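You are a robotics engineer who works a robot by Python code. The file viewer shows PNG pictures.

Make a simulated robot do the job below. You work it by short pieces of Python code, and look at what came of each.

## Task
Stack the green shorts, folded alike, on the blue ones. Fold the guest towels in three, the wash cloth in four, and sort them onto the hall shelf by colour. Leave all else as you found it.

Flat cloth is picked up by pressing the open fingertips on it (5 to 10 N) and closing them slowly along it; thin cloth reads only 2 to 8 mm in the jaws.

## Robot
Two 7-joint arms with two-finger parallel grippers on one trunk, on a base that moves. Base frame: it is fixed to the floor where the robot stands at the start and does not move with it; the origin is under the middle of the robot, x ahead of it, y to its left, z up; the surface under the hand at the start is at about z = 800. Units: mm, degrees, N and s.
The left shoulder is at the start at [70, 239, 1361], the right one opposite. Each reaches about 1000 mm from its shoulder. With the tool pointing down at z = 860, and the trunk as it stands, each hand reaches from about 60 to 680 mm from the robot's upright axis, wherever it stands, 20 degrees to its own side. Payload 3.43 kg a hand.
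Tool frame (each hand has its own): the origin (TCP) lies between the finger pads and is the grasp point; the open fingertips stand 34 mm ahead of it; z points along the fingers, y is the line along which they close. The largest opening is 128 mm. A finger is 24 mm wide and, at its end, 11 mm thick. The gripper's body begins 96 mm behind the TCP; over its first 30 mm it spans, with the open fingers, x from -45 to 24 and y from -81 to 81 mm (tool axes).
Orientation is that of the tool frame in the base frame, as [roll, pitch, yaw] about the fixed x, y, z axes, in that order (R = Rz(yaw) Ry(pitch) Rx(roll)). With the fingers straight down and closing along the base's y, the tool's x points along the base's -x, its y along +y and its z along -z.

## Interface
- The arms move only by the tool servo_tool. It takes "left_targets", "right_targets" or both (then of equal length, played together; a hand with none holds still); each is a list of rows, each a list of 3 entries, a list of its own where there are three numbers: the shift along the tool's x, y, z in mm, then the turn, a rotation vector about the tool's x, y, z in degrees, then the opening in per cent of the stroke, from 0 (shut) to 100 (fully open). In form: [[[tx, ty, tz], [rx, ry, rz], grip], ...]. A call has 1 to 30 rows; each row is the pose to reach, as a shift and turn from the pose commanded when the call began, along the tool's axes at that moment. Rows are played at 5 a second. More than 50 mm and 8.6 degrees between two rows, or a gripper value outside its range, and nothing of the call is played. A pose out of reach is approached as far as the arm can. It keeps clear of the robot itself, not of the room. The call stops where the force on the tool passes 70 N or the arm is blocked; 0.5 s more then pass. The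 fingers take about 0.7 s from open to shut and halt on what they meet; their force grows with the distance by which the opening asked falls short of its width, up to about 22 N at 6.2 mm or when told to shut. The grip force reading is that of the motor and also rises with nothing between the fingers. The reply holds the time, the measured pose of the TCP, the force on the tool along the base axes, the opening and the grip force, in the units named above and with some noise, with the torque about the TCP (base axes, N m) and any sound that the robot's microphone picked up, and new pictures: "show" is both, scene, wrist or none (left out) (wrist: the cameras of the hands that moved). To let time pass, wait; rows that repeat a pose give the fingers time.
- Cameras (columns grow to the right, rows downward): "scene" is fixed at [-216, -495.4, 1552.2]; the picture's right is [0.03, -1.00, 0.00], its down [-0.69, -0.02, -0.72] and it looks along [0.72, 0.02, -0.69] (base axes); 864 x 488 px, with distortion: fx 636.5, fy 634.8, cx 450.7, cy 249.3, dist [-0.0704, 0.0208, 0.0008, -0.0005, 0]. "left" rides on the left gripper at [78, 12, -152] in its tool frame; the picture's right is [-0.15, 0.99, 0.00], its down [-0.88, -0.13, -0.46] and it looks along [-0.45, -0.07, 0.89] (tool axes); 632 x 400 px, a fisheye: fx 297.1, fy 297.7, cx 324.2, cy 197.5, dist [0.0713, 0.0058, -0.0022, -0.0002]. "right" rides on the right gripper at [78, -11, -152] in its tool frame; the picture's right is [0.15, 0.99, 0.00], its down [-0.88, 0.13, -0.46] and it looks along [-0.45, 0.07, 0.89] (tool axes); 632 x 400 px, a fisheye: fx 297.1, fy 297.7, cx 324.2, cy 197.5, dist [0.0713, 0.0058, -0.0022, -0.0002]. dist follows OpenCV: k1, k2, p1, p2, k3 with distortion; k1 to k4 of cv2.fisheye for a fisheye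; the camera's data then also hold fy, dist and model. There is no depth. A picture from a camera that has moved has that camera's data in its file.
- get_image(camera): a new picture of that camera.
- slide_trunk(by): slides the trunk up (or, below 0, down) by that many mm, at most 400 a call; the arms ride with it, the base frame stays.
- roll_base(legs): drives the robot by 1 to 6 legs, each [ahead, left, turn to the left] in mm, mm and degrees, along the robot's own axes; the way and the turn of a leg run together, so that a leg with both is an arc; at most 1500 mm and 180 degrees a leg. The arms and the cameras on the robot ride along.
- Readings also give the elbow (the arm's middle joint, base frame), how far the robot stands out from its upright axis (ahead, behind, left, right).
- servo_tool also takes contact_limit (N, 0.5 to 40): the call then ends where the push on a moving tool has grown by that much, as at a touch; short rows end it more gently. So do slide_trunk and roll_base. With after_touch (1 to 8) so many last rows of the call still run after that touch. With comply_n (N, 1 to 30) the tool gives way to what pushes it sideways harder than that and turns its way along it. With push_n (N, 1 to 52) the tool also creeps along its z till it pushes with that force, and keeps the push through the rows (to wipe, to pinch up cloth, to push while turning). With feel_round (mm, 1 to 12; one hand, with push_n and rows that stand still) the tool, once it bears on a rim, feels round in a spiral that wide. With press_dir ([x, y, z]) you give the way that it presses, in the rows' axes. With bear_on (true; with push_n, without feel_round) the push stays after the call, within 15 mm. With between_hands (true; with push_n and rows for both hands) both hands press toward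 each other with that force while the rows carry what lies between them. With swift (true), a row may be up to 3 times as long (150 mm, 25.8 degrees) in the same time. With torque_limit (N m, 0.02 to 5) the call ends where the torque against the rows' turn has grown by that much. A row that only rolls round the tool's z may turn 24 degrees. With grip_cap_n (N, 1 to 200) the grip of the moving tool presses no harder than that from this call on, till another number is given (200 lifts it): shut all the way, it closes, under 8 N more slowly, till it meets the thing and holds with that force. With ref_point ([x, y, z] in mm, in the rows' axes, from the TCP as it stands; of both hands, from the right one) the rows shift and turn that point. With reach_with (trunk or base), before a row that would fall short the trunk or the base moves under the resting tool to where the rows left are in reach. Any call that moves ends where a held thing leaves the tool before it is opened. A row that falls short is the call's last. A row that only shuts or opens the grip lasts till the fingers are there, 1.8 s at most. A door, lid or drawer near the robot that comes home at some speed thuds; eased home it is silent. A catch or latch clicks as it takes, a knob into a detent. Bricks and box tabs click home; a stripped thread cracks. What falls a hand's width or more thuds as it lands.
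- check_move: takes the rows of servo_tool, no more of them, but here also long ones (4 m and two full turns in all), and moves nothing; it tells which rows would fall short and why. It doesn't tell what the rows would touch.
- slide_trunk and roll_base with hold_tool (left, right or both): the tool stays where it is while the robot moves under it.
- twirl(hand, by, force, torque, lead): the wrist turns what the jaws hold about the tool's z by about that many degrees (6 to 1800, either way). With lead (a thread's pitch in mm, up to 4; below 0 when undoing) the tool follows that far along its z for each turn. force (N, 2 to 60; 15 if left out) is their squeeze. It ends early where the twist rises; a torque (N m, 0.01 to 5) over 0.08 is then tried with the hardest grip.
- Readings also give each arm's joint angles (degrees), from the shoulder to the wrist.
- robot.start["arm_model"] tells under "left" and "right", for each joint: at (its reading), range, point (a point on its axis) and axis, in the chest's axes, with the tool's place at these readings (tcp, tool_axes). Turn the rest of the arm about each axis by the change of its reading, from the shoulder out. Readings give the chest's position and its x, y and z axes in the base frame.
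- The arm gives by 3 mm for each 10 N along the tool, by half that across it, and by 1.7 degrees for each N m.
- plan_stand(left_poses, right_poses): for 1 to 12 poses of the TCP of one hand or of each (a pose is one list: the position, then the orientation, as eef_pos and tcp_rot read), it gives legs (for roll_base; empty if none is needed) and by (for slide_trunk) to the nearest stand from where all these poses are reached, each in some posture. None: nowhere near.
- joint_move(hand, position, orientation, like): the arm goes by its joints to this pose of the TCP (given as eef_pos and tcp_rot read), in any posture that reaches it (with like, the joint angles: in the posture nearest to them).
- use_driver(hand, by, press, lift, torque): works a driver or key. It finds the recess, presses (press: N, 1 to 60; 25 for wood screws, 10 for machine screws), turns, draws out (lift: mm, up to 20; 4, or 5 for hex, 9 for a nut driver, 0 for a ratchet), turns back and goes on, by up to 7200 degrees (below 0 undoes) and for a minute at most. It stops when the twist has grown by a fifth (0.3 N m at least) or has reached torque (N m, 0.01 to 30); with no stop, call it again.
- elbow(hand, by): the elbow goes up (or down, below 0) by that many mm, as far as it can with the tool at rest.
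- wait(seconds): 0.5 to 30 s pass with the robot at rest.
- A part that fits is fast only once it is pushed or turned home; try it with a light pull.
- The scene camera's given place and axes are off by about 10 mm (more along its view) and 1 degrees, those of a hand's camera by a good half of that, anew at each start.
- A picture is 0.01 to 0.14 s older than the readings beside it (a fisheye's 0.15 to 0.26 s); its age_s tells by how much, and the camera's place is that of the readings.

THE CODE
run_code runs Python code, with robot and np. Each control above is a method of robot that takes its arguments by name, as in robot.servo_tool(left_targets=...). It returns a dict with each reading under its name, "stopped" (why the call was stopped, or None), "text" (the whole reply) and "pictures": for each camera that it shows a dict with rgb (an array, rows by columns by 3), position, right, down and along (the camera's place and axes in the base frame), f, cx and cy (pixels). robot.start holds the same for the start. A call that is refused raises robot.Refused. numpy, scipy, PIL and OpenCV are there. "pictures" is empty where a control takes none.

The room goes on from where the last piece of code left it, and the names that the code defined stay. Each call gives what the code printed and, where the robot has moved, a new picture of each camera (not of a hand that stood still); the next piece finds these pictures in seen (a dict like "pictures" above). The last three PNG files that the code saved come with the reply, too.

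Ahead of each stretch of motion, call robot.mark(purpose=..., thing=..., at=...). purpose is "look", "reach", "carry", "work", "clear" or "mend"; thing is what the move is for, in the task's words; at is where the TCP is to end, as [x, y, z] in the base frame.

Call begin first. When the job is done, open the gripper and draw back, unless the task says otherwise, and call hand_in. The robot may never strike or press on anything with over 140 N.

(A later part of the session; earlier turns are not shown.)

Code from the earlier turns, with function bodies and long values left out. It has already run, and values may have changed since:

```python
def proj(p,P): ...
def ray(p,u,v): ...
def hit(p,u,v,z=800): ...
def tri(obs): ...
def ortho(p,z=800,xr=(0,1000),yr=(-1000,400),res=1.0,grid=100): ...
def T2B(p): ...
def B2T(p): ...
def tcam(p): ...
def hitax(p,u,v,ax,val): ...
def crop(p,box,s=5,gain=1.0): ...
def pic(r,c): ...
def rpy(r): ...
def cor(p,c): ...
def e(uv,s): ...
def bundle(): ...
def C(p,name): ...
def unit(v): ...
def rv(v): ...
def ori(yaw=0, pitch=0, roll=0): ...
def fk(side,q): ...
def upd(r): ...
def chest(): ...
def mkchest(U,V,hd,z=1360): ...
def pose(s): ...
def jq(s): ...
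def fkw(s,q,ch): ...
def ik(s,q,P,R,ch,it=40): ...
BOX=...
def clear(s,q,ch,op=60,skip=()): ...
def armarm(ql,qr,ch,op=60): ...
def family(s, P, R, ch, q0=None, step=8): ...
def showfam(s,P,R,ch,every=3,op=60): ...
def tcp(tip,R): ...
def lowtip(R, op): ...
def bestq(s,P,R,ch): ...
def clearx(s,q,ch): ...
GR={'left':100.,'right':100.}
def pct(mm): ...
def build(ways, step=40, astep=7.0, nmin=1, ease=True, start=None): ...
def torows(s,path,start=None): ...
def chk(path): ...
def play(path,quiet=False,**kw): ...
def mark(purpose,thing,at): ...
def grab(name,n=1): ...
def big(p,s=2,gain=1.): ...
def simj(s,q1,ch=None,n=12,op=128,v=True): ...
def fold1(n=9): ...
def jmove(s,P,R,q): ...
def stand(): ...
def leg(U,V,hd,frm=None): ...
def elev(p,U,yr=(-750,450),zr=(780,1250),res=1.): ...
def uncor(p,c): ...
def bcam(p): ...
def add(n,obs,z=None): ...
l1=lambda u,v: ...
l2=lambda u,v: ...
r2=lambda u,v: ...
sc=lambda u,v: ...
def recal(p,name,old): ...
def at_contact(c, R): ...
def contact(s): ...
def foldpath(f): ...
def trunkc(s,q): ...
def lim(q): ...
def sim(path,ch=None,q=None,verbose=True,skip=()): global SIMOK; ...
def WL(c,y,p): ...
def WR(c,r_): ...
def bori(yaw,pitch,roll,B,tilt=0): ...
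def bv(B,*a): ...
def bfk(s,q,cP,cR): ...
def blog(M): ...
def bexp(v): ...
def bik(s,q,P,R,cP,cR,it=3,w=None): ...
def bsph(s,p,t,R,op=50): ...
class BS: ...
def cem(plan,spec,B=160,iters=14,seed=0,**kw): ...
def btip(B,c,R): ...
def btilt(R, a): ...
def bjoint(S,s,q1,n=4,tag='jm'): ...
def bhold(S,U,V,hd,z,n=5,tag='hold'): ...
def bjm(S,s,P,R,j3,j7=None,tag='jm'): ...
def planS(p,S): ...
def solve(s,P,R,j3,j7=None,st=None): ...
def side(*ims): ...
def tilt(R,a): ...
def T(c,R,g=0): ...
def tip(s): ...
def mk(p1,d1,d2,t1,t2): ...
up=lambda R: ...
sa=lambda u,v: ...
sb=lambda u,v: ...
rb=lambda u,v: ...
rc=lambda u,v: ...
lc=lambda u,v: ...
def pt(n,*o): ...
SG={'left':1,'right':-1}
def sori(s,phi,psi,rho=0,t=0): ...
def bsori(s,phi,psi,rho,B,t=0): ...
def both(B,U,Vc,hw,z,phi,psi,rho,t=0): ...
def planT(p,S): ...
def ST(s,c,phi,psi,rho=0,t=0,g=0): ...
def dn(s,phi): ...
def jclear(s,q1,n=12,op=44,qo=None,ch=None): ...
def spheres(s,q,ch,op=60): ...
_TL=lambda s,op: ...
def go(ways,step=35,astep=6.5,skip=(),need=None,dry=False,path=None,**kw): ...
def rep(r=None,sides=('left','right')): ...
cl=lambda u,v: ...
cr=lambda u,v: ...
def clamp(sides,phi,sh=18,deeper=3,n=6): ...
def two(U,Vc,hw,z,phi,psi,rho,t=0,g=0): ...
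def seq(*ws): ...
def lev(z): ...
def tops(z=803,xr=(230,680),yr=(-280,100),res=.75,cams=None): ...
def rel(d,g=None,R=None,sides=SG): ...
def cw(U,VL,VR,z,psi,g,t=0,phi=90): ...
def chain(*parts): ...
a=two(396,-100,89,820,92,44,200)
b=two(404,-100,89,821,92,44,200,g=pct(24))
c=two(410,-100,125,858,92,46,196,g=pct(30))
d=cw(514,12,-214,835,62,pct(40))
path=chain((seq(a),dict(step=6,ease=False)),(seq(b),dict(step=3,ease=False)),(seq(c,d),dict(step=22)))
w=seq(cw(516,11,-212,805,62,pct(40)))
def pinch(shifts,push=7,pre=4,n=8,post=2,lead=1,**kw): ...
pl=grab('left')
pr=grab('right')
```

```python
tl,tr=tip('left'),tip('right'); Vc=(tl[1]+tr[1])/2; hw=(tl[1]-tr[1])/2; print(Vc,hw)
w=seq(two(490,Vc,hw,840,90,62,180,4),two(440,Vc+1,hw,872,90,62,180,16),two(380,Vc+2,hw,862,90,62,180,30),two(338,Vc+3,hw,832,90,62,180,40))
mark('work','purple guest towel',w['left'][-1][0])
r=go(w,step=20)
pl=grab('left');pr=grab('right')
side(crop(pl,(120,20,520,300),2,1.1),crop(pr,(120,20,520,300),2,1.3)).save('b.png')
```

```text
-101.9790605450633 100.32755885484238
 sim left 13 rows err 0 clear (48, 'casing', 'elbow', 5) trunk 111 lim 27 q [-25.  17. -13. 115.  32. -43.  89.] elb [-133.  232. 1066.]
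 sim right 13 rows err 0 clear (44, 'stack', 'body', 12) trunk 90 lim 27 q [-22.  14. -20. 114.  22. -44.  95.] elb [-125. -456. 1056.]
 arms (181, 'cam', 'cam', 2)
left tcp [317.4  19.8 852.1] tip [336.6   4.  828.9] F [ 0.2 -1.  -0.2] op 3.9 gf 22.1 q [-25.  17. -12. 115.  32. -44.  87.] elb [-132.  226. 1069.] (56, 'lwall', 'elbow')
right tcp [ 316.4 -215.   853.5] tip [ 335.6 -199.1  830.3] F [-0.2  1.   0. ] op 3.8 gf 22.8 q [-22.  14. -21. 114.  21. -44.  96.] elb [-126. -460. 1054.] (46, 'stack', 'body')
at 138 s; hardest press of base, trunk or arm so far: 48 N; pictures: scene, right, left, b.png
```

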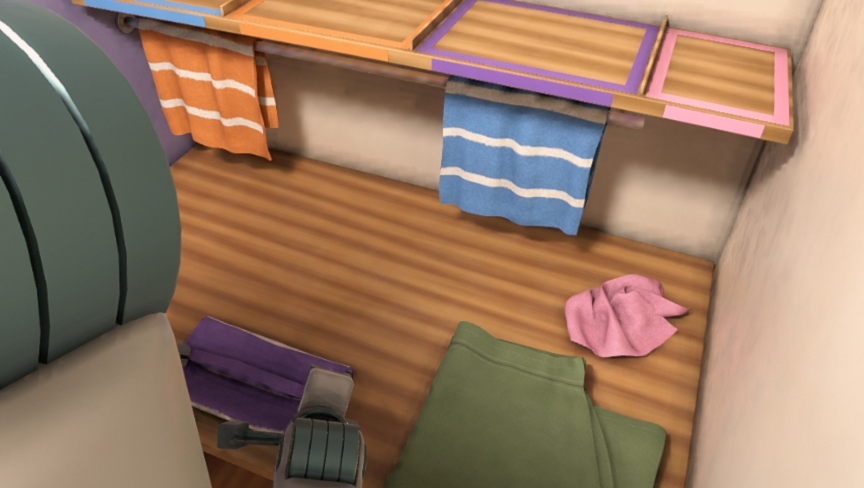

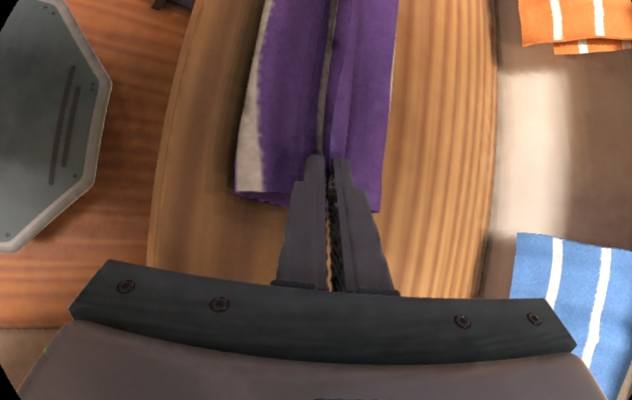

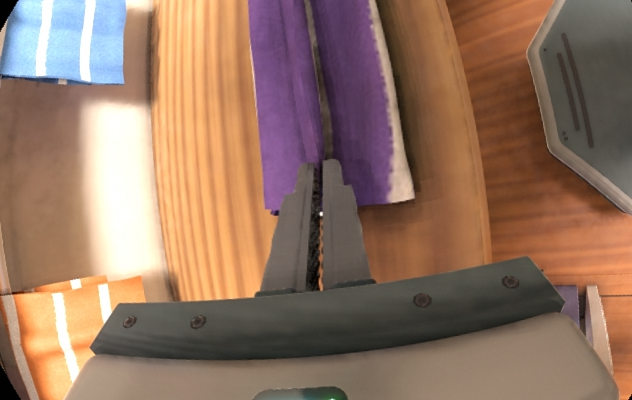

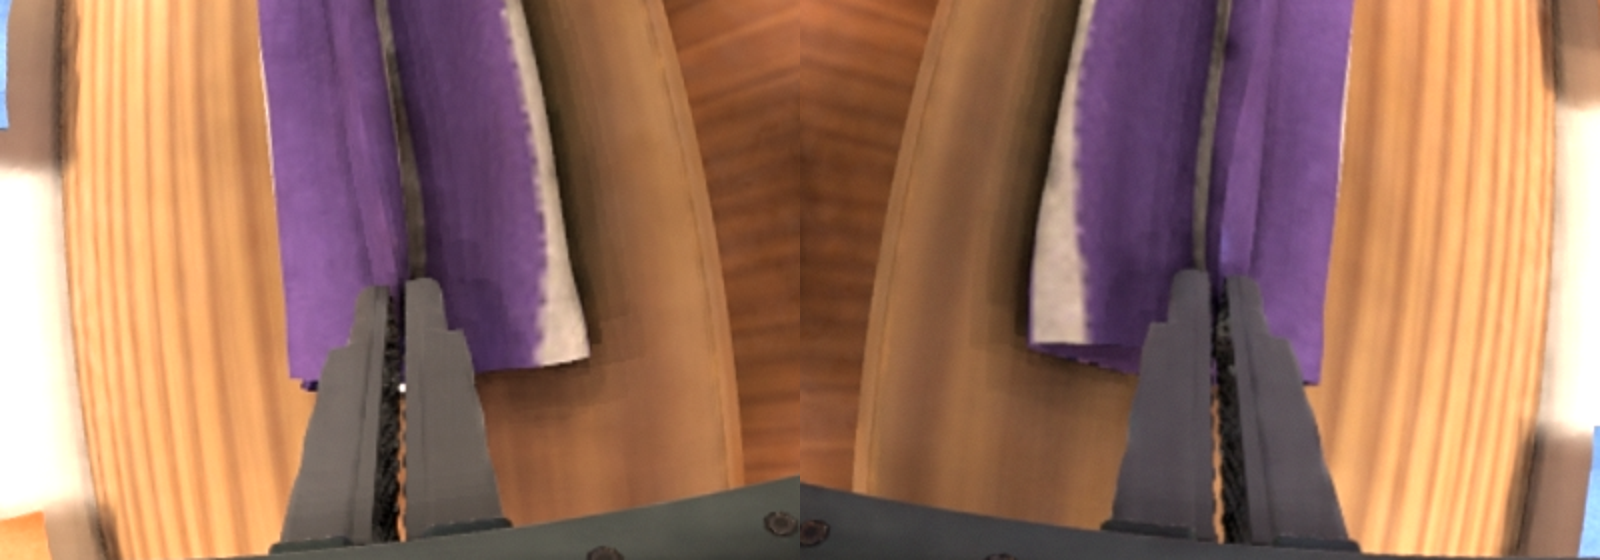

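```python
VL,VR=contact('left')[1],contact('right')[1]; print(VL,VR)
VL,VR=12,-208
def sweep(U0,z0,zs,L,VL,VR,psi=62,op=80,op2=50,**kw):
    a=cw(U0-4,VL,VR,z0,psi,pct(34),t=20); b=cw(U0,VL,VR,z0,psi,pct(op)); c=cw(U0,VL,VR,zs,psi,pct(op)); d=cw(U0+op/2-L-op2/2,VL,VR,zs,psi,pct(op2))
    return chain((seq(a,b),dict(step=10,astep=7)),(seq(c),dict(step=6,ease=False)),(seq(d),dict(step=12,ease=False)))
path=sweep(336,828,815,88,VL,VR)
mark('work','purple guest towel',path['left'][-1][0])
r=go(None,path=path)
pl=grab('left');pr=grab('right');ps=grab('scene'); tops(812,xr=(200,480))
side(crop(pl,(120,20,520,300),2,1.1),crop(pr,(120,20,520,300),2,1.3)).save('b.png')
```

```text
14.681545300104354 -209.73571050127572
 sim left 17 rows err 0 clear (59, 'casing', 'elbow', 6) trunk 108 lim 23 q [-14.  16. -12. 115.  39. -89. 110.] elb [ -60.  226. 1043.]
 sim right 17 rows err 0 clear (48, 'stack', 'body', 0) trunk 90 lim 23 q [-11.  12. -19. 114.  34. -88. 114.] elb [ -51. -447. 1036.]
 arms (179, 'cam', 'cam', 2)
left tcp [262.3  17.1 850.4] tip [262.2   1.  820.5] F [-0.   0.6  0.6] op 49.1 gf 0.2 q [-14.  17. -12. 116.  40. -88. 110.] elb [ -63.  231. 1045.] (54, 'lwall', 'elbow')
right tcp [ 264.4 -214.   850.8] tip [ 264.5 -198.1  820.8] F [ 0.1 -0.9  0.1] op 48.7 gf 0.4 q [-12.  12. -19. 115.  33. -88. 114.] elb [ -53. -444. 1035.] (81, 'stack', 'body')
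at 144 s; hardest press of base, trunk or arm so far: 48 N; pictures: scene, right, left, a.png, b.png
```

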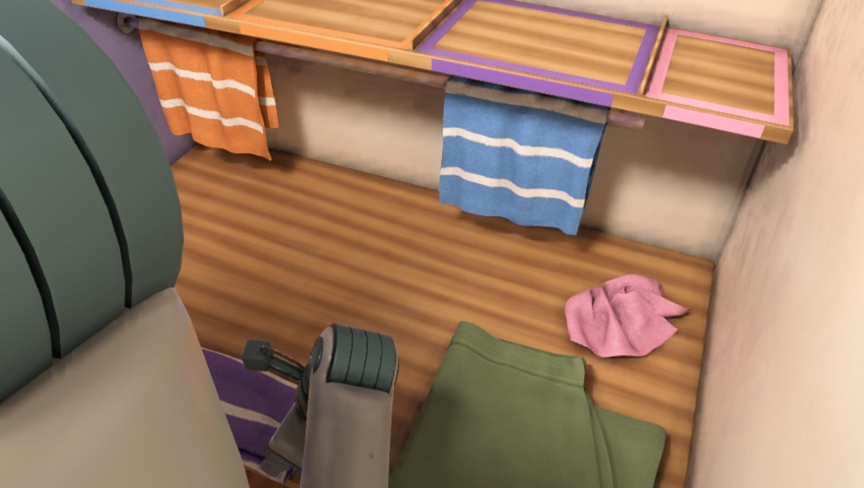

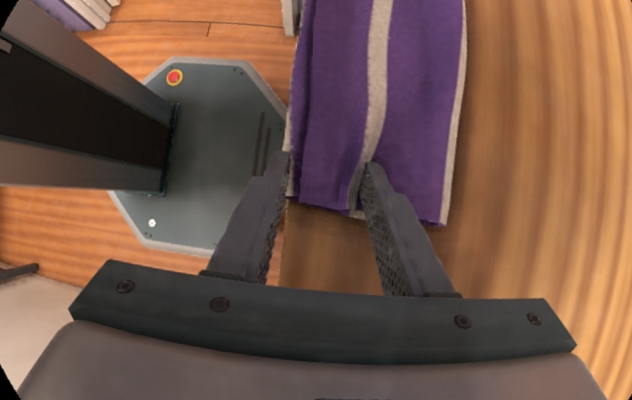

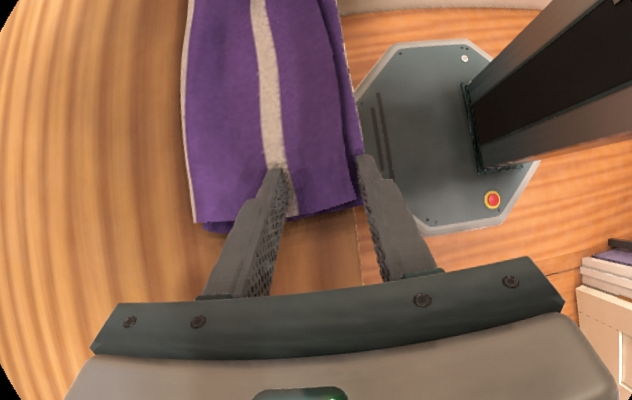

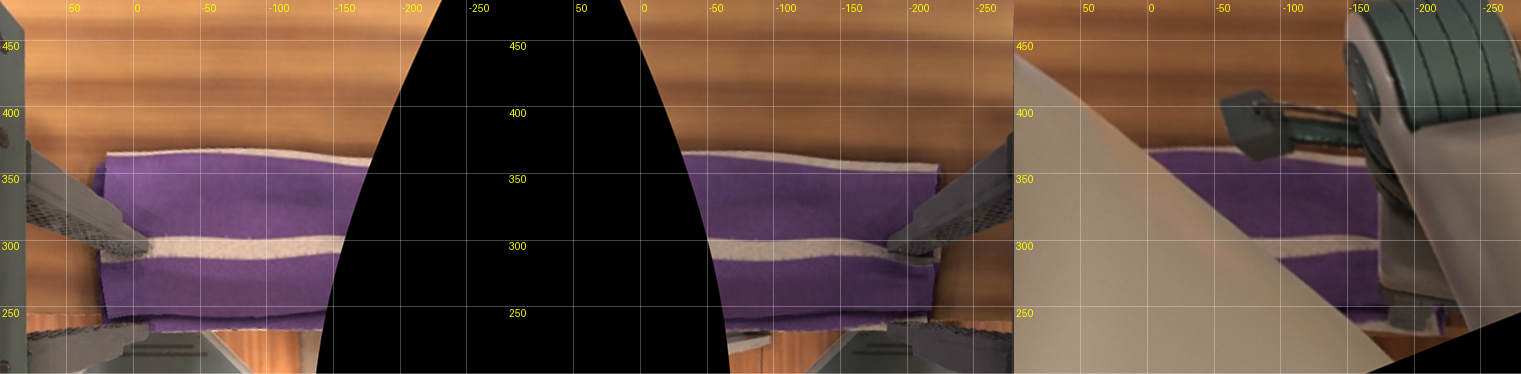

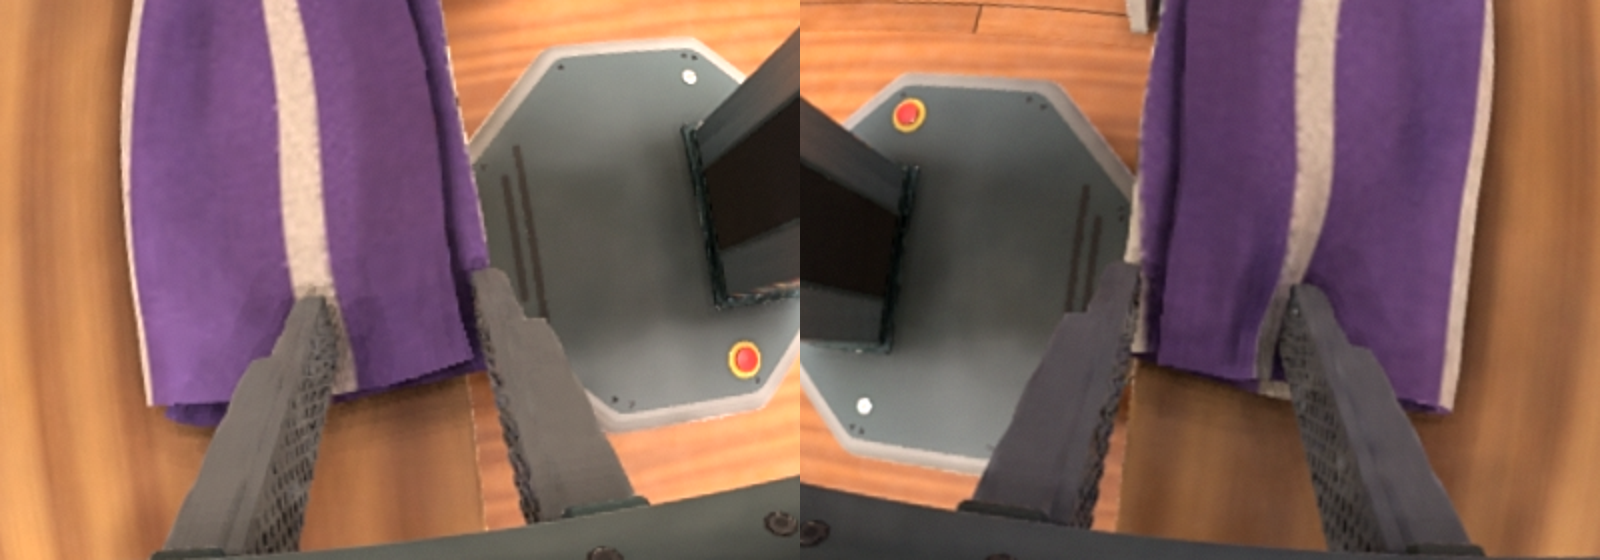

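```python
BOX['stack']=([245,-650,790],[535,-335,850]); BOX['shelf']=([635,-686,1165],[850,370,1190]); BOX['back']=([848,-900,0],[1000,600,2500])
def planC(p,S,V0=-100,V1=-370,U0=293,hw=88):
    B=S.B; ps_={'left':p['sl'],'right':p['sr']}
    S.go(3,'pinch',**both(B,U0,V0,hw,812,90,ps_,180))
    S.go(5,'lift',**both(B,p['U1'],V0+p['dv'],hw,1080,90,ps_,180,p['t1']))
    S.go(4,'high',**both(B,p['U2'],V0+p['dv2'],hw,1300,90,ps_,180,p['t2']))
    S.base(p['UB'],p['VB'],p['hB'],1452)
    S.go(4,'over',**both(B,815,V1,hw,1280,90,ps_,180,p['t3']))
    S.go(3,'laid',**both(B,745,V1,hw,1208,90,ps_,180,p['t4']))
    S.go(2,'open',**both(B,705,V1,hw,1208,90,ps_,180,p['t4']))
    S.cost+=p['t4']*.03+abs(p['hB'])*.005
pC=cem(planC,dict(sl=(55,80),sr=(62,88),U1=(330,520),U2=(450,600),dv=(-120,0),dv2=(-160,0),t1=(0,40),t2=(10,50),t3=(5,45),t4=(0,30),UB=(-120,20),VB=(-350,-130),hB=(-25,10)),B=200,iters=25)
```

```text
score 0.95 {'sl': 58, 'sr': 63, 'U1': 502, 'U2': 600, 'dv': -83, 'dv2': -115, 't1': 36, 't2': 50, 't3': 44, 't4': 17, 'UB': -97, 'VB': -130, 'hB': -6}
pinch   l q[-11  16 -12 110  43 -86 107] e[ -33  221 1040] a65 h105 t110 l29 | r q[ -8  10 -20 110  32 -88 114] e[ -21 -433 1032] a144 h78 t84 l26 aa167 r14
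lift    l q[ 13   8 -18 127  30 -91 113] e[ 136  161 1046] a106 h135 t106 l17 | r q[ 11  18  -9 129  38 -92 111] e[ 119 -492 1059] a112 h137 t132 l14 aa167 r14
high    l q[  40    2  -18  124   29 -101  117] e[ 309  113 1145] a171 h151 t134 l13 | r q[  38   19   -5  127   46 -101  114] e[ 282 -507 1155] a96 h154 t176 l13 aa167 r14
base    l q[  40    2  -18  124   29 -101  117] e[ 299   74 1143] a187 h171 t134 l13 | r q[  38   19   -5  127   46 -101  114] e[ 210 -540 1153] a63 h181 t176 l13 aa167 r15
over    l q[ 63  -8 -17  60  26 -71 106] e[ 387   -4 1291] a152 h43 t110 l15 | r q[ 69  15 -10  48  51 -78  75] e[ 337 -522 1333] a62 h45 t162 l23 aa167 r14
laid    l q[ 65  -9 -13  52  32 -88 114] e[ 388  -15 1304] a130 h57 t106 l13 | r q[ 74  14 -15  34  49 -94  82] e[ 350 -513 1371] a63 h60 t160 l13 aa167 r14
open    l q[ 59  -9 -14  66  31 -95 119] e[ 371  -12 1263] a145 h57 t105 l13 | r q[  65   18  -13   54   51 -102   90] e[ 324 -535 1311] a59 h60 t165 l13 aa167 r14
{'arm': 58, 'hand': 44, 'trunk': 84, 'lim': 13, 'arms': 167, 'reach': 15}
at 144 s; hardest press of base, trunk or arm so far: 48 N; pictures: none, as the robot has not moved
```

```python
def planC0(p,S,V0=-100,V1=-370,U0=293,hw=88):
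    B=S.B; ps_={'left':p['sl'],'right':p['sr']}
    S.go(3,'pinch',**both(B,U0,V0,hw,812,90,ps_,180))
    S.go(5,'lift',**both(B,p['U1'],V0+p['dv']*(V1-V0)/100,hw,1080,90,ps_,180,p['t1']))
    S.go(4,'high',**both(B,p['U2'],V0+p['dv2']*(V1-V0)/100,hw,1300,90,ps_,180,p['t2']))
    S.go(4,'over',**both(B,815,V1,hw,1280,90,ps_,180,p['t3']))
    S.go(3,'laid',**both(B,745,V1,hw,1208,90,ps_,180,p['t4']))
    S.go(2,'open',**both(B,705,V1,hw,1208,90,ps_,180,p['t4']))
    S.cost+=p['t4']*.04
specC=dict(sl=(55,80),sr=(55,88),U1=(330,540),U2=(450,610),dv=(0,70),dv2=(20,100),t1=(0,45),t2=(10,55),t3=(5,45),t4=(0,30))
pC=cem(planC0,specC,B=160,iters=20)
```

```text
score 1.85 {'sl': 55, 'sr': 69, 'U1': 537, 'U2': 608, 'dv': 21, 'dv2': 67, 't1': 29, 't2': 53, 't3': 45, 't4': 28}
pinch   l q[-11  16 -11 108  47 -85 105] e[ -35  224 1042] a61 h100 t111 l30 | r q[ -7   9 -23 112  25 -92 117] e[ -14 -423 1030] a153 h94 t80 l22 aa156 r14
lift    l q[ 19  11 -14 118  41 -93 113] e[ 181  182 1065] a86 h84 t125 l21 | r q[  21   12  -15  122   30 -103  116] e[ 188 -446 1073] a148 h94 t126 l12 aa156 r14
high    l q[ 40  -2 -25 120  25 -93 118] e[ 307   86 1144] a177 h142 t123 l21 | r q[  35   22    1  127   43 -101  108] e[ 266 -527 1150] a77 h150 t180 l13 aa156 r14
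over    l q[ 61 -12 -22  62  29 -69 106] e[ 392   13 1282] a146 h43 t97 l11 | r q[ 57  22  -4  73  44 -86  86] e[ 360 -527 1266] a76 h49 t173 l28 aa156 r14
laid    l q[ 56 -12 -21  67  31 -83 114] e[ 374   10 1248] a128 h45 t94 l10 | r q[  53   24   -6   76   46 -100   93] e[ 344 -537 1246] a67 h53 t174 l15 aa156 r14
open    l q[ 51 -12 -22  78  30 -88 118] e[ 356   13 1218] a139 h45 t94 l11 | r q[  48   25   -3   86   47 -104   97] e[ 321 -548 1222] a56 h53 t176 l11 aa156 r14
{'arm': 56, 'hand': 43, 'trunk': 80, 'lim': 11, 'arms': 156, 'reach': 15}
at 144 s; hardest press of base, trunk or arm so far: 48 N; pictures: none, as the robot has not moved
```

```python
import inspect
ps=grab('scene',3); pl=grab('left',3); pr=grab('right',3)
from PIL import Image
Image.fromarray(np.clip(ps['rgb'],0,255).astype(np.uint8)).resize((1728,976),Image.LANCZOS).save('s.png')
Image.fromarray(np.hstack([np.clip(pl['rgb'],0,255).astype(np.uint8),np.clip(pr['rgb'],0,255).astype(np.uint8)])).save('w.png')
print(tip('left'),tip('right'),GR,stand())
```

```text
[262.24353268   1.02930259 820.46376998] [ 264.52115754 -198.13050521  820.75215164] {'left': np.float64(39.0625), 'right': np.float64(39.0625)} [ -64.74029386 -129.79177305   -0.2       ]
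at 144 s; hardest press of base, trunk or arm so far: 48 N; pictures: s.png, w.png
```

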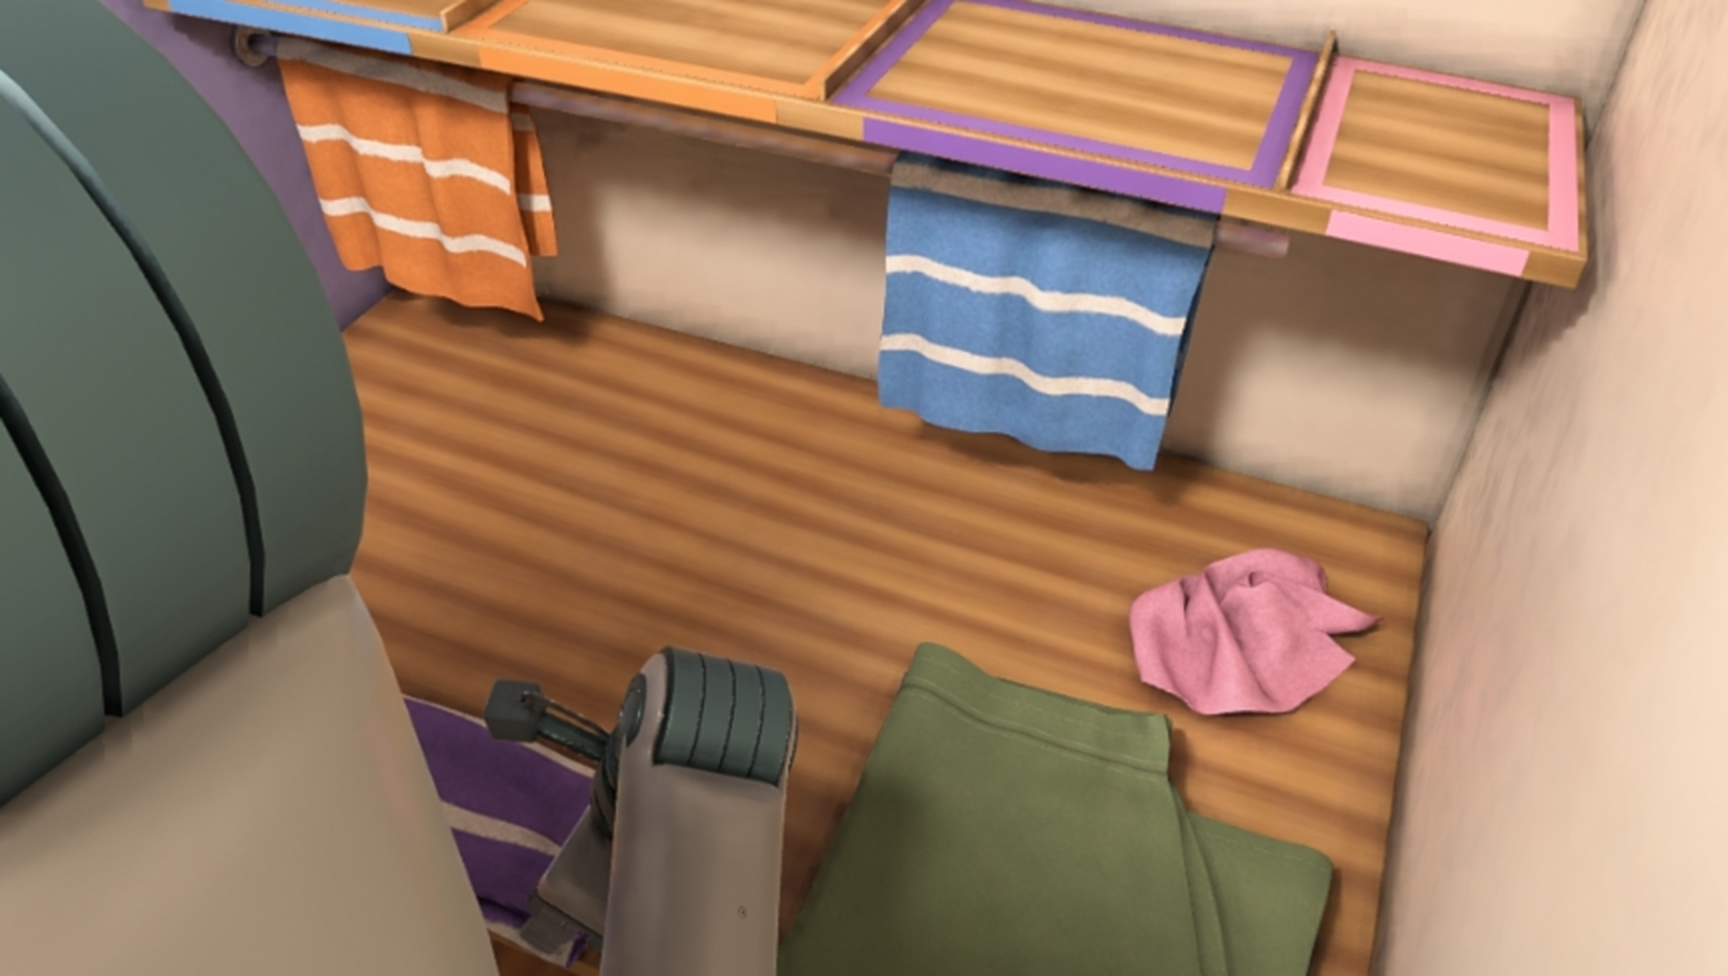

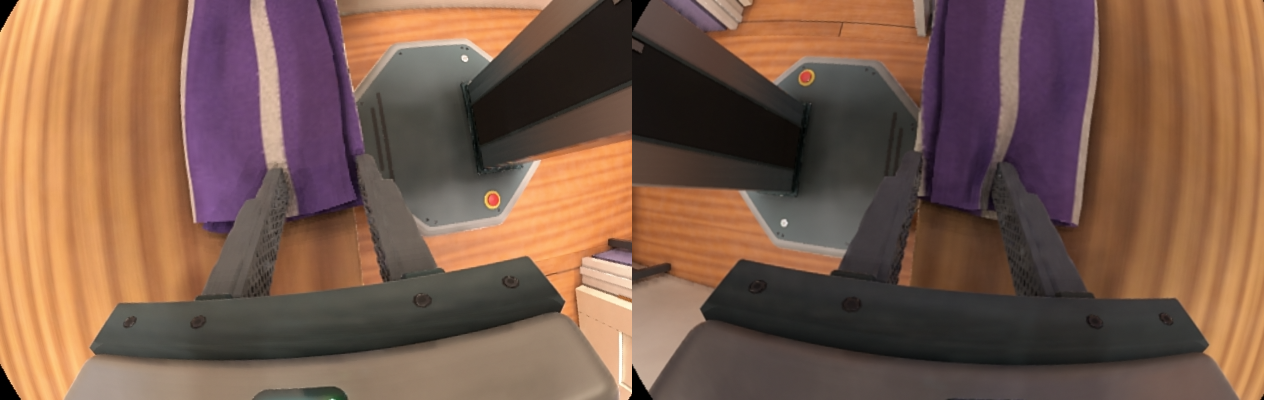

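```python
tops(812,(180,420),(-280,80),.5,cams=(pl,pr))
PS={'left':55,'right':69}
print(pose('left')[0],contact('left'),contact('right'))
w1=cw(261,-9,-192,822,PS,pct(64))
print({s:(w1[s][0]+34*w1[s][1][:,2]).round() for s in SG})
Vc=-100;hw=90
pA=chain((seq(w1),dict(step=8,astep=4)),)
sim(pA)
ways=seq(w1,two(293,Vc,hw,812,90,PS,180),two(330,Vc-5,hw,930,90,PS,180,10),two(535,Vc-55,hw,1080,90,PS,180,30),two(605,-280,hw,1300,90,PS,180,50),two(815,-370,hw,1280,90,PS,180,44),two(745,-370,hw,1208,90,PS,180,28),two(705,-370,hw,1208,90,PS,180,28))
p=build(ways); sim(p)
```

```text
[262.27166563  17.14827715 850.4       ] [262.26197335  11.59501474 814.77471147] [ 264.52115754 -208.73569277  815.13699387]
{'left': array([261., -19., 829.]), 'right': array([ 261., -181.,  826.])}
 sim left 4 rows err 0 clear (57, 'lwall', 'elbow', 0) trunk 110 lim 27 q [-14.  16. -11. 114.  46. -86. 107.] elb [ -65.  226. 1045.]
 sim right 4 rows err 0 clear (85, 'stack', 'body', 0) trunk 78 lim 21 q [-10.   9. -24. 116.  23. -94. 119.] elb [ -42. -421. 1031.]
 arms (142, 'cam', 'cam', 3)
 sim left 32 rows err 0 clear (13, 'shelf', 'finger', 30) trunk 111 lim 12 q [ 52. -11. -23.  76.  31. -87. 118.] elb [ 354.   18. 1222.]
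 sim right 32 rows err 0 clear (14, 'shelf', 'finger', 30) trunk 78 lim 6 q [  49.   24.   -3.   84.   46. -104.   95.] elb [ 319. -542. 1225.]
 arms (147, 'cam', 'cam', 1)
at 144 s; hardest press of base, trunk or arm so far: 48 N; pictures: a.png
```

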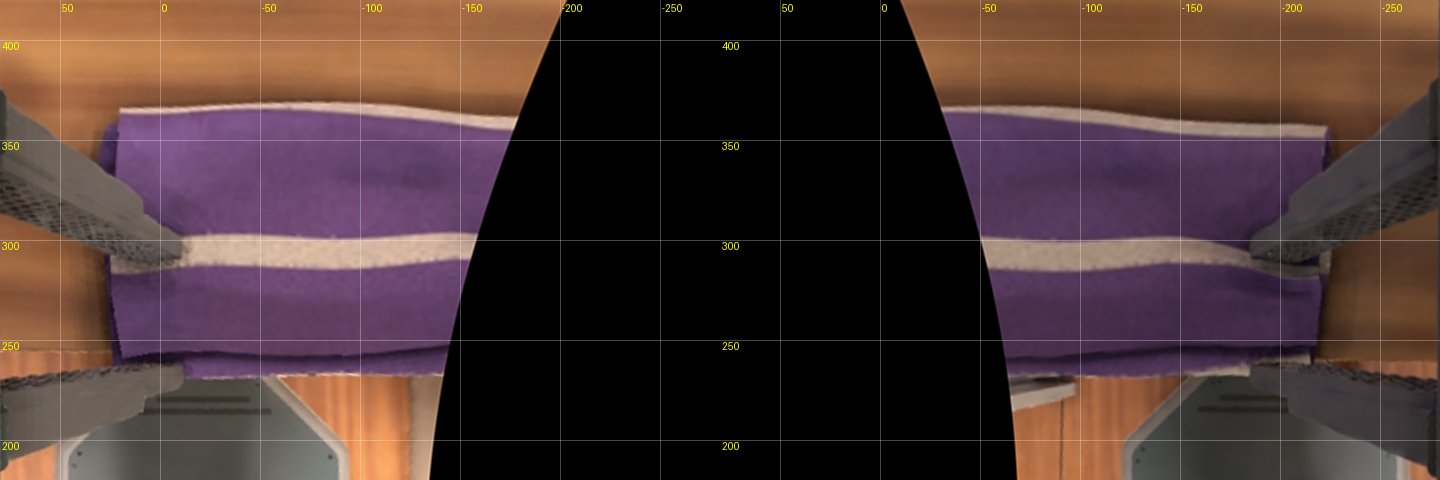

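```python
PS={'left':57,'right':67}
t0=8; op=56
Uc=274-op/2*np.cos(np.radians(t0)); dz=op/2*np.sin(np.radians(t0))
wa=cw(Uc+6,5,-202,822-dz+2,{'left':60,'right':64},pct(op-2),t=4)
wb=cw(Uc,-1,-195,816-dz,PS,pct(op),t=t0)
mark('reach','folded purple towel',wb['left'][0])
p=chain((seq(wa,wb),dict(step=7,astep=3)),)
r=go(None,path=p); rep(r)
mark('work','folded purple towel',wb['left'][0]+[27,0,0])
sh=26
r=pinch({s:[sh*np.cos(np.radians(t0)),0,sh*np.sin(np.radians(t0))+1] for s in SG},push=7,n=7); rep(r)
print(contact('left'),contact('right'))
```

```text
sim left 6 rows err 0 clear (53, 'lwall', 'elbow', 5) trunk 112 lim 26 q [-21.  17. -11. 117.  41. -76. 103.] elb [-110.  233. 1057.]
 sim right 6 rows err 0 clear (84, 'stack', 'body', 0) trunk 81 lim 25 q [-17.  11. -23. 119.  20. -82. 114.] elb [ -94. -433. 1042.]
 arms (153, 'cam', 'cam', 5)
left tcp [241.1  10.7 847.6] tip [245.2  -7.7 819.3] F [ 0.4 -0.9 -0.9] op 54.9 gf 0.1 q [-21.  18. -11. 118.  42. -76. 102.] elb [-107.  238. 1063.] (47, 'lwall', 'elbow')
right tcp [ 239.7 -197.6  847.2] tip [ 244.2 -184.2  816.3] F [-0.2  0.   0.5] op 55.7 gf 0.3 q [-18.  10. -24. 120.  20. -82. 114.] elb [ -97. -434. 1044.] (97, 'stack', 'body')
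left tcp [241.1  10.7 847.6] tip [245.2  -7.7 819.3] F [ 0.4 -0.9 -0.9] op 54.9 gf 0.1 q [-21.  18. -11. 118.  42. -76. 102.] elb [-107.  238. 1063.] (47, 'lwall', 'elbow')
right tcp [ 239.7 -197.6  847.2] tip [ 244.2 -184.2  816.3] F [-0.2  0.   0.5] op 55.7 gf 0.3 q [-18.  10. -24. 120.  20. -82. 114.] elb [ -97. -434. 1044.] (97, 'stack', 'body')
left tcp [267.8   7.5 842.2] tip [271.6 -11.1 814. ] F [-2.4 -1.5  7.6] op 12.9 gf 21.8 q [-17.  18. -12. 114.  43. -76. 102.] elb [ -85.  233. 1055.] (51, 'lwall', 'elbow')
right tcp [ 265.6 -195.9  844.6] tip [ 270.  -182.3  813.8] F [-1.5  1.4  6.3] op 12.1 gf 21.8 q [-15.  10. -23. 117.  22. -82. 113.] elb [ -73. -429. 1035.] (92, 'stack', 'body')
left tcp [267.8   7.5 842.2] tip [271.6 -11.1 814. ] F [-2.4 -1.5  7.6] op 12.9 gf 21.8 q [-17.  18. -12. 114.  43. -76. 102.] elb [ -85.  233. 1055.] (51, 'lwall', 'elbow')
right tcp [ 265.6 -195.9  844.6] tip [ 270.  -182.3  813.8] F [-1.5  1.4  6.3] op 12.1 gf 21.8 q [-15.  10. -23. 117.  22. -82. 113.] elb [ -73. -429. 1035.] (92, 'stack', 'body')
[272.64586805  -1.08370248 807.5288213 ] [ 270.73694759 -193.26077884  809.01473684]
at 148 s; hardest press of base, trunk or arm so far: 48 N; pictures: scene, right, left
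```

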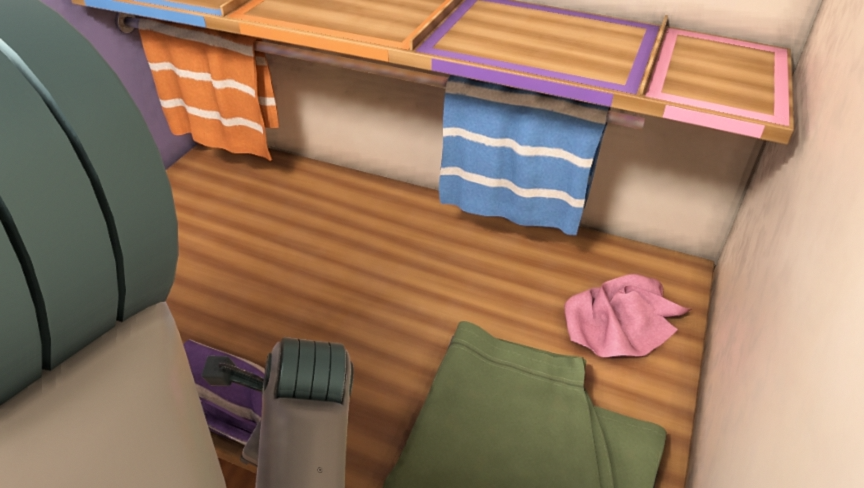

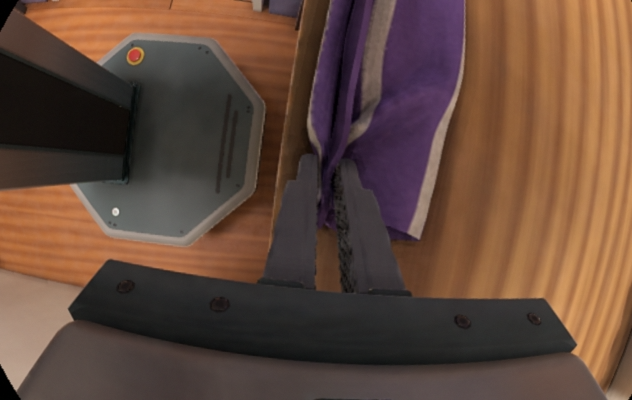

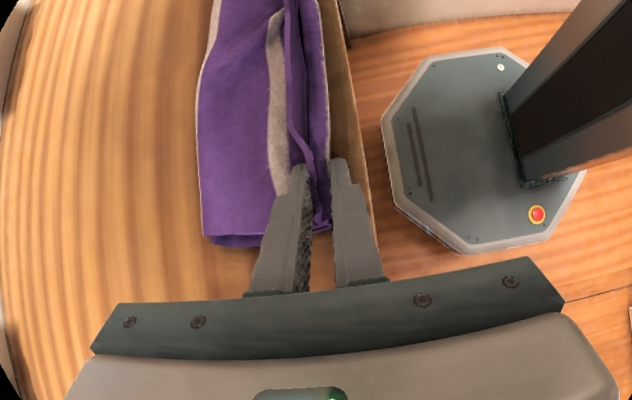

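```python
pl=grab('left',3); pr=grab('right',3)
side(crop(pl,(190,0,400,280),3,1.3),crop(pr,(270,0,480,280),3,1.3)).save('a.png')
rep(None); print(GR)
```

```text
left tcp [267.8   7.5 842.2] tip [271.6 -11.1 814. ] F [-2.4 -1.5  7.6] op 12.9 gf 21.8 q [-17.  18. -12. 114.  43. -76. 102.] elb [ -85.  233. 1055.] (51, 'lwall', 'elbow')
right tcp [ 265.6 -195.9  844.6] tip [ 270.  -182.3  813.8] F [-1.5  1.4  6.3] op 12.1 gf 21.8 q [-15.  10. -23. 117.  22. -82. 113.] elb [ -73. -429. 1035.] (92, 'stack', 'body')
{'left': 0, 'right': 0}
at 148 s; hardest press of base, trunk or arm so far: 48 N; pictures: a.png
```

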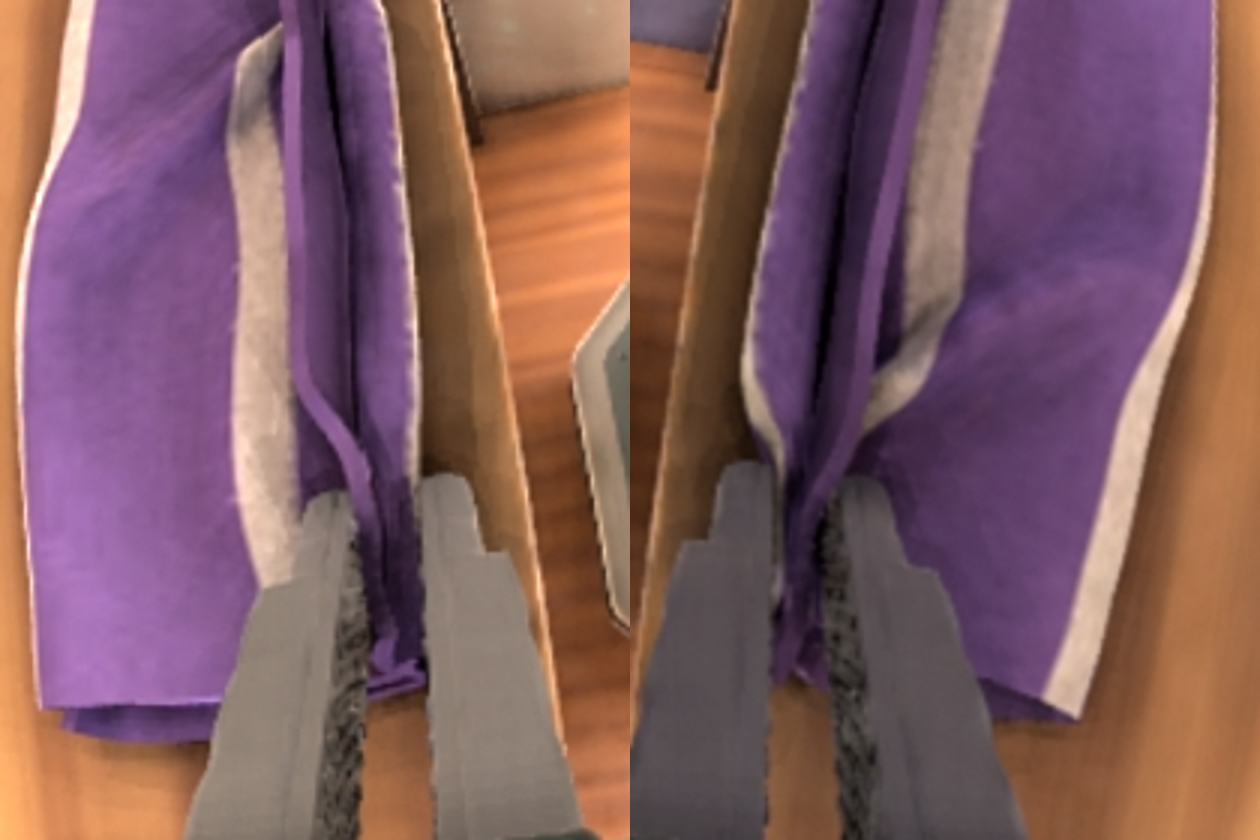

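```python
Vc=-96.5;hw=87
def carryways(PS,t2=50,t3=44,t4=32,V1=-370,U1=535,U2=605):
    return [two(300,Vc-3,hw,900,90,PS,180,14),two(420,Vc-25,hw,1010,90,PS,180,22),two(U1,Vc-75,hw,1140,90,PS,180,35),two(U2-25,-250,hw,1280,90,PS,180,t2-4),two(U2+90,-330,hw,1325,90,PS,180,t2),two(812,V1,hw,1305,90,PS,180,t3)],[two(795,V1,hw,1270,90,PS,180,t3-3),two(765,V1,hw,1235,90,PS,180,(t3+t4)/2),two(725,V1,hw,1208,90,PS,180,t4),two(700,V1,hw,1208,90,PS,180,t4)]
for PSx,t4 in(({'left':57,'right':67},34),({'left':55,'right':69},34),({'left':55,'right':72},30)):
    a,b=carryways(PSx,t4=t4); p=chain((seq(*a),dict(step=42)),(seq(*b),dict(step=15))); print(PSx,t4); sim(p)
```

```text
{'left': 57, 'right': 67} 34
 sim left 34 rows err 0 clear (12, 'shelf', 'finger', 31) trunk 115 lim 11 q [ 49. -10. -26.  82.  26. -84. 118.] elb [ 341.   19. 1206.]
 sim right 34 rows err 0 clear (13, 'shelf', 'finger', 31) trunk 79 lim 5 q [  45.   24.    1.   89.   47. -100.   93.] elb [ 299. -541. 1202.]
 arms (155, 'cam', 'cam', 0)
{'left': 55, 'right': 69} 34
 sim left 34 rows err 0 clear (12, 'shelf', 'finger', 31) trunk 115 lim 12 q [ 49. -10. -25.  82.  29. -83. 117.] elb [ 340.   24. 1203.]
 sim right 34 rows err 0 clear (13, 'shelf', 'finger', 31) trunk 78 lim 3 q [  45.   23.    1.   90.   44. -101.   93.] elb [ 300. -536. 1200.]
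 arms (154, 'cam', 'cam', 1)
{'left': 55, 'right': 72} 30
 sim left 34 rows err 0 clear (13, 'shelf', 'finger', 31) trunk 115 lim 12 q [ 51. -10. -24.  79.  31. -86. 118.] elb [ 348.   21. 1215.]
 sim right 34 rows err 0 clear (14, 'shelf', 'finger', 31) trunk 74 lim 1 q [  47.   21.   -0.   88.   40. -105.   94.] elb [ 315. -525. 1211.]
 arms (143, 'cam', 'cam', 2)
at 148 s; hardest press of base, trunk or arm so far: 48 N; pictures: none, as the robot has not moved
```

```python
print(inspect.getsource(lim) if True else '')
am=robot.start['arm_model']
for s in SG: print(s,[j['range'] for j in (am[s]['joints'] if 'joints' in am[s] else am[s]) if isinstance(j,dict)] if not isinstance(am[s],dict) or 'joints' in am[s] else am[s].keys())
def trace(path,s,every=2):
    ch=chest(); q=jq(s)
    for i,(P,R,g) in enumerate(path[s]):
        q,_=ik(s,q,P,R,ch)
        if i%every==0: print(i,(P+34*R[:,2]).round(),q.round(),lim(q))
a,b=carryways({'left':57,'right':67},t4=34); p=chain((seq(*a),dict(step=42)),(seq(*b),dict(step=15))); trace(p,'right')
```

```text
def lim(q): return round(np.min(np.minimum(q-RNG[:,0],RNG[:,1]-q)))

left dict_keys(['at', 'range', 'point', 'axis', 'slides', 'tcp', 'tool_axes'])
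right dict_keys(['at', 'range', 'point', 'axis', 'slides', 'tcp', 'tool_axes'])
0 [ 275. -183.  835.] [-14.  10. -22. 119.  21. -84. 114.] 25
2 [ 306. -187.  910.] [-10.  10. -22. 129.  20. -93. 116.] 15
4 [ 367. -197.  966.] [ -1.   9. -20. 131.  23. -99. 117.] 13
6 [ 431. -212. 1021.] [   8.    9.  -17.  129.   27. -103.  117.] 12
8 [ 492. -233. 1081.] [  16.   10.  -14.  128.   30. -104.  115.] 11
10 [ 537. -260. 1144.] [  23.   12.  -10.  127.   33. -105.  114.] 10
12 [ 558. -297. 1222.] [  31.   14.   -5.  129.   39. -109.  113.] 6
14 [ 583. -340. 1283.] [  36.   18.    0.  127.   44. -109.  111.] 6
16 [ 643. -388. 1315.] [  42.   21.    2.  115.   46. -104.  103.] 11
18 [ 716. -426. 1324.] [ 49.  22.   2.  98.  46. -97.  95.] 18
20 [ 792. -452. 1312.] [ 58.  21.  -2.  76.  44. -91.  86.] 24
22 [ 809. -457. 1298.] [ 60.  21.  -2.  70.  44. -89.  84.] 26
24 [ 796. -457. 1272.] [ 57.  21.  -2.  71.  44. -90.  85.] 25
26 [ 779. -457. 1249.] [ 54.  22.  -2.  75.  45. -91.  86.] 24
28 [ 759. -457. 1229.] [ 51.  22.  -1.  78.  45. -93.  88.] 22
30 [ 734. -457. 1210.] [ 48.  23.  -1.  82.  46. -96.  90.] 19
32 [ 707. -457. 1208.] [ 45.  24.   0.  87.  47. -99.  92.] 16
at 148 s; hardest press of base, trunk or arm so far: 48 N; pictures: none, as the robot has not moved
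```

```python
PS={'left':57,'right':67}; V1=-370
a=[two(300,Vc-3,hw,900,90,PS,180,16),two(420,Vc-25,hw,1010,90,PS,180,27),two(530,Vc-75,hw,1140,90,PS,180,42),two(575,-250,hw,1285,90,PS,180,55),two(690,-330,hw,1335,90,PS,180,53),two(808,V1,hw,1315,90,PS,180,42)]
b=[two(795,V1,hw,1270,90,PS,180,38),two(765,V1,hw,1235,90,PS,180,32),two(725,V1,hw,1208,90,PS,180,28),two(700,V1,hw,1208,90,PS,180,28)]
p=chain((seq(*a),dict(step=42)),(seq(*b),dict(step=15))); sim(p)
if SIMOK['lim']>=8:
    mark('carry','folded purple towel',b[2]['left'][0])
    r=go(seq(*a),step=42); rep(r)
```

```text
sim left 34 rows err 0 clear (13, 'shelf', 'finger', 31) trunk 115 lim 10 q [ 52. -13. -22.  77.  27. -89. 118.] elb [ 348.    4. 1222.]
 sim right 34 rows err 0 clear (14, 'shelf', 'finger', 31) trunk 80 lim 11 q [  48.   25.   -3.   84.   49. -103.   96.] elb [ 313. -549. 1225.]
 arms (155, 'cam', 'cam', 0)
 sim left 22 rows err 0 clear (32, 'back', 'finger', 21) trunk 115 lim 10 q [ 66. -13. -20.  59.  27. -74. 108.] elb [ 395.    1. 1318.]
 sim right 22 rows err 0 clear (32, 'back', 'finger', 21) trunk 80 lim 11 q [ 63.  22.  -5.  68.  46. -90.  86.] elb [ 368. -529. 1304.]
 arms (155, 'cam', 'cam', 0)
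left tcp [ 791.8 -262.1 1330.8] tip [ 811.1 -280.4 1309.6] F [-0.4 -1.7 -0.1] op 8.2 gf 13.0 q [ 65. -13. -19.  63.  26. -76. 109.] elb [ 395.    1. 1305.] (28, 'back', 'finger')
right tcp [ 787.  -469.8 1336.3] tip [ 808.1 -456.8 1313. ] F [ 0.2  1.6 -0.4] op 10.7 gf 18.6 q [ 62.  22.  -4.  72.  44. -92.  88.] elb [ 369. -528. 1293.] (30, 'back', 'finger')
left tcp [ 791.8 -262.1 1330.8] tip [ 811.1 -280.4 1309.6] F [-0.4 -1.7 -0.1] op 8.2 gf 13.0 q [ 65. -13. -19.  63.  26. -76. 109.] elb [ 395.    1. 1305.] (28, 'back', 'finger')
right tcp [ 787.  -469.8 1336.3] tip [ 808.1 -456.8 1313. ] F [ 0.2  1.6 -0.4] op 10.7 gf 18.6 q [ 62.  22.  -4.  72.  44. -92.  88.] elb [ 369. -528. 1293.] (30, 'back', 'finger')
at 154 s; hardest press of base, trunk or arm so far: 48 N; pictures: scene, right, left
```

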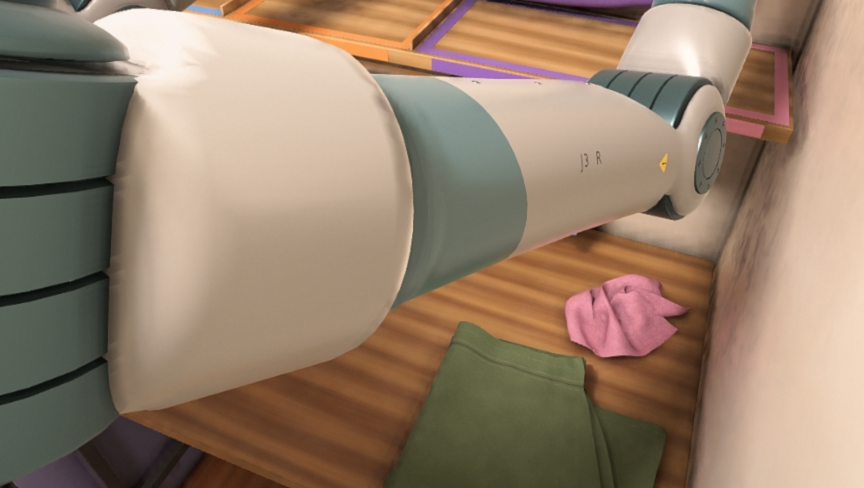

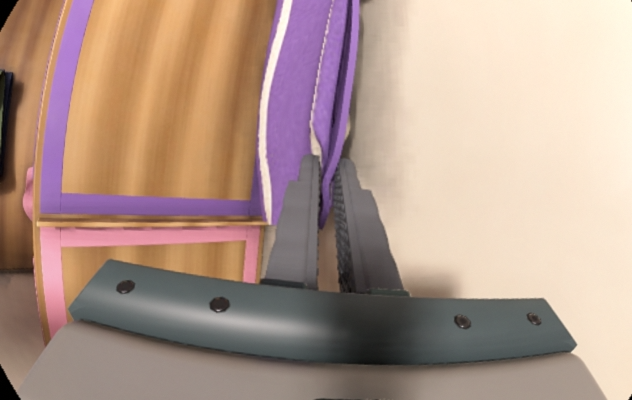

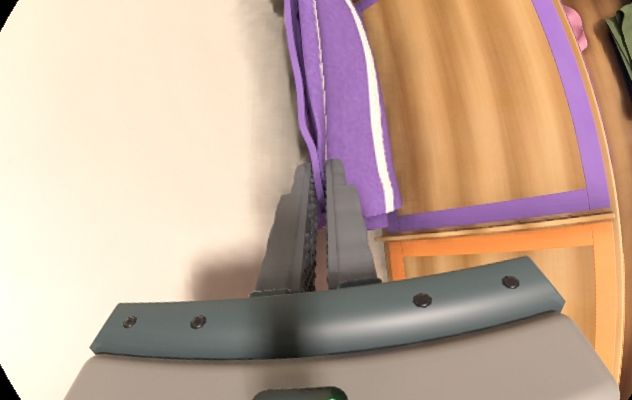

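```python
pl=grab('left',3); pr=grab('right',3); ps=grab('scene',2)
tops(1187,(600,880),(-600,-140),.65,cams=(pl,pr))
side(elev(pl,825,(-540,-200),(1160,1350),.5),elev(pr,825,(-540,-200),(1160,1350),.5)).save('b.png')
for U in(815,825,835): print(U,hitax(pl,398,210,0,U).round(),hitax(pr,268,222,0,U).round())
```

```text
815 [ 815. -255. 1217.] [ 815. -504. 1243.]
825 [ 825. -255. 1201.] [ 825. -507. 1229.]
835 [ 835. -256. 1185.] [ 835. -511. 1215.]
at 155 s; hardest press of base, trunk or arm so far: 48 N; pictures: a.png, b.png
```

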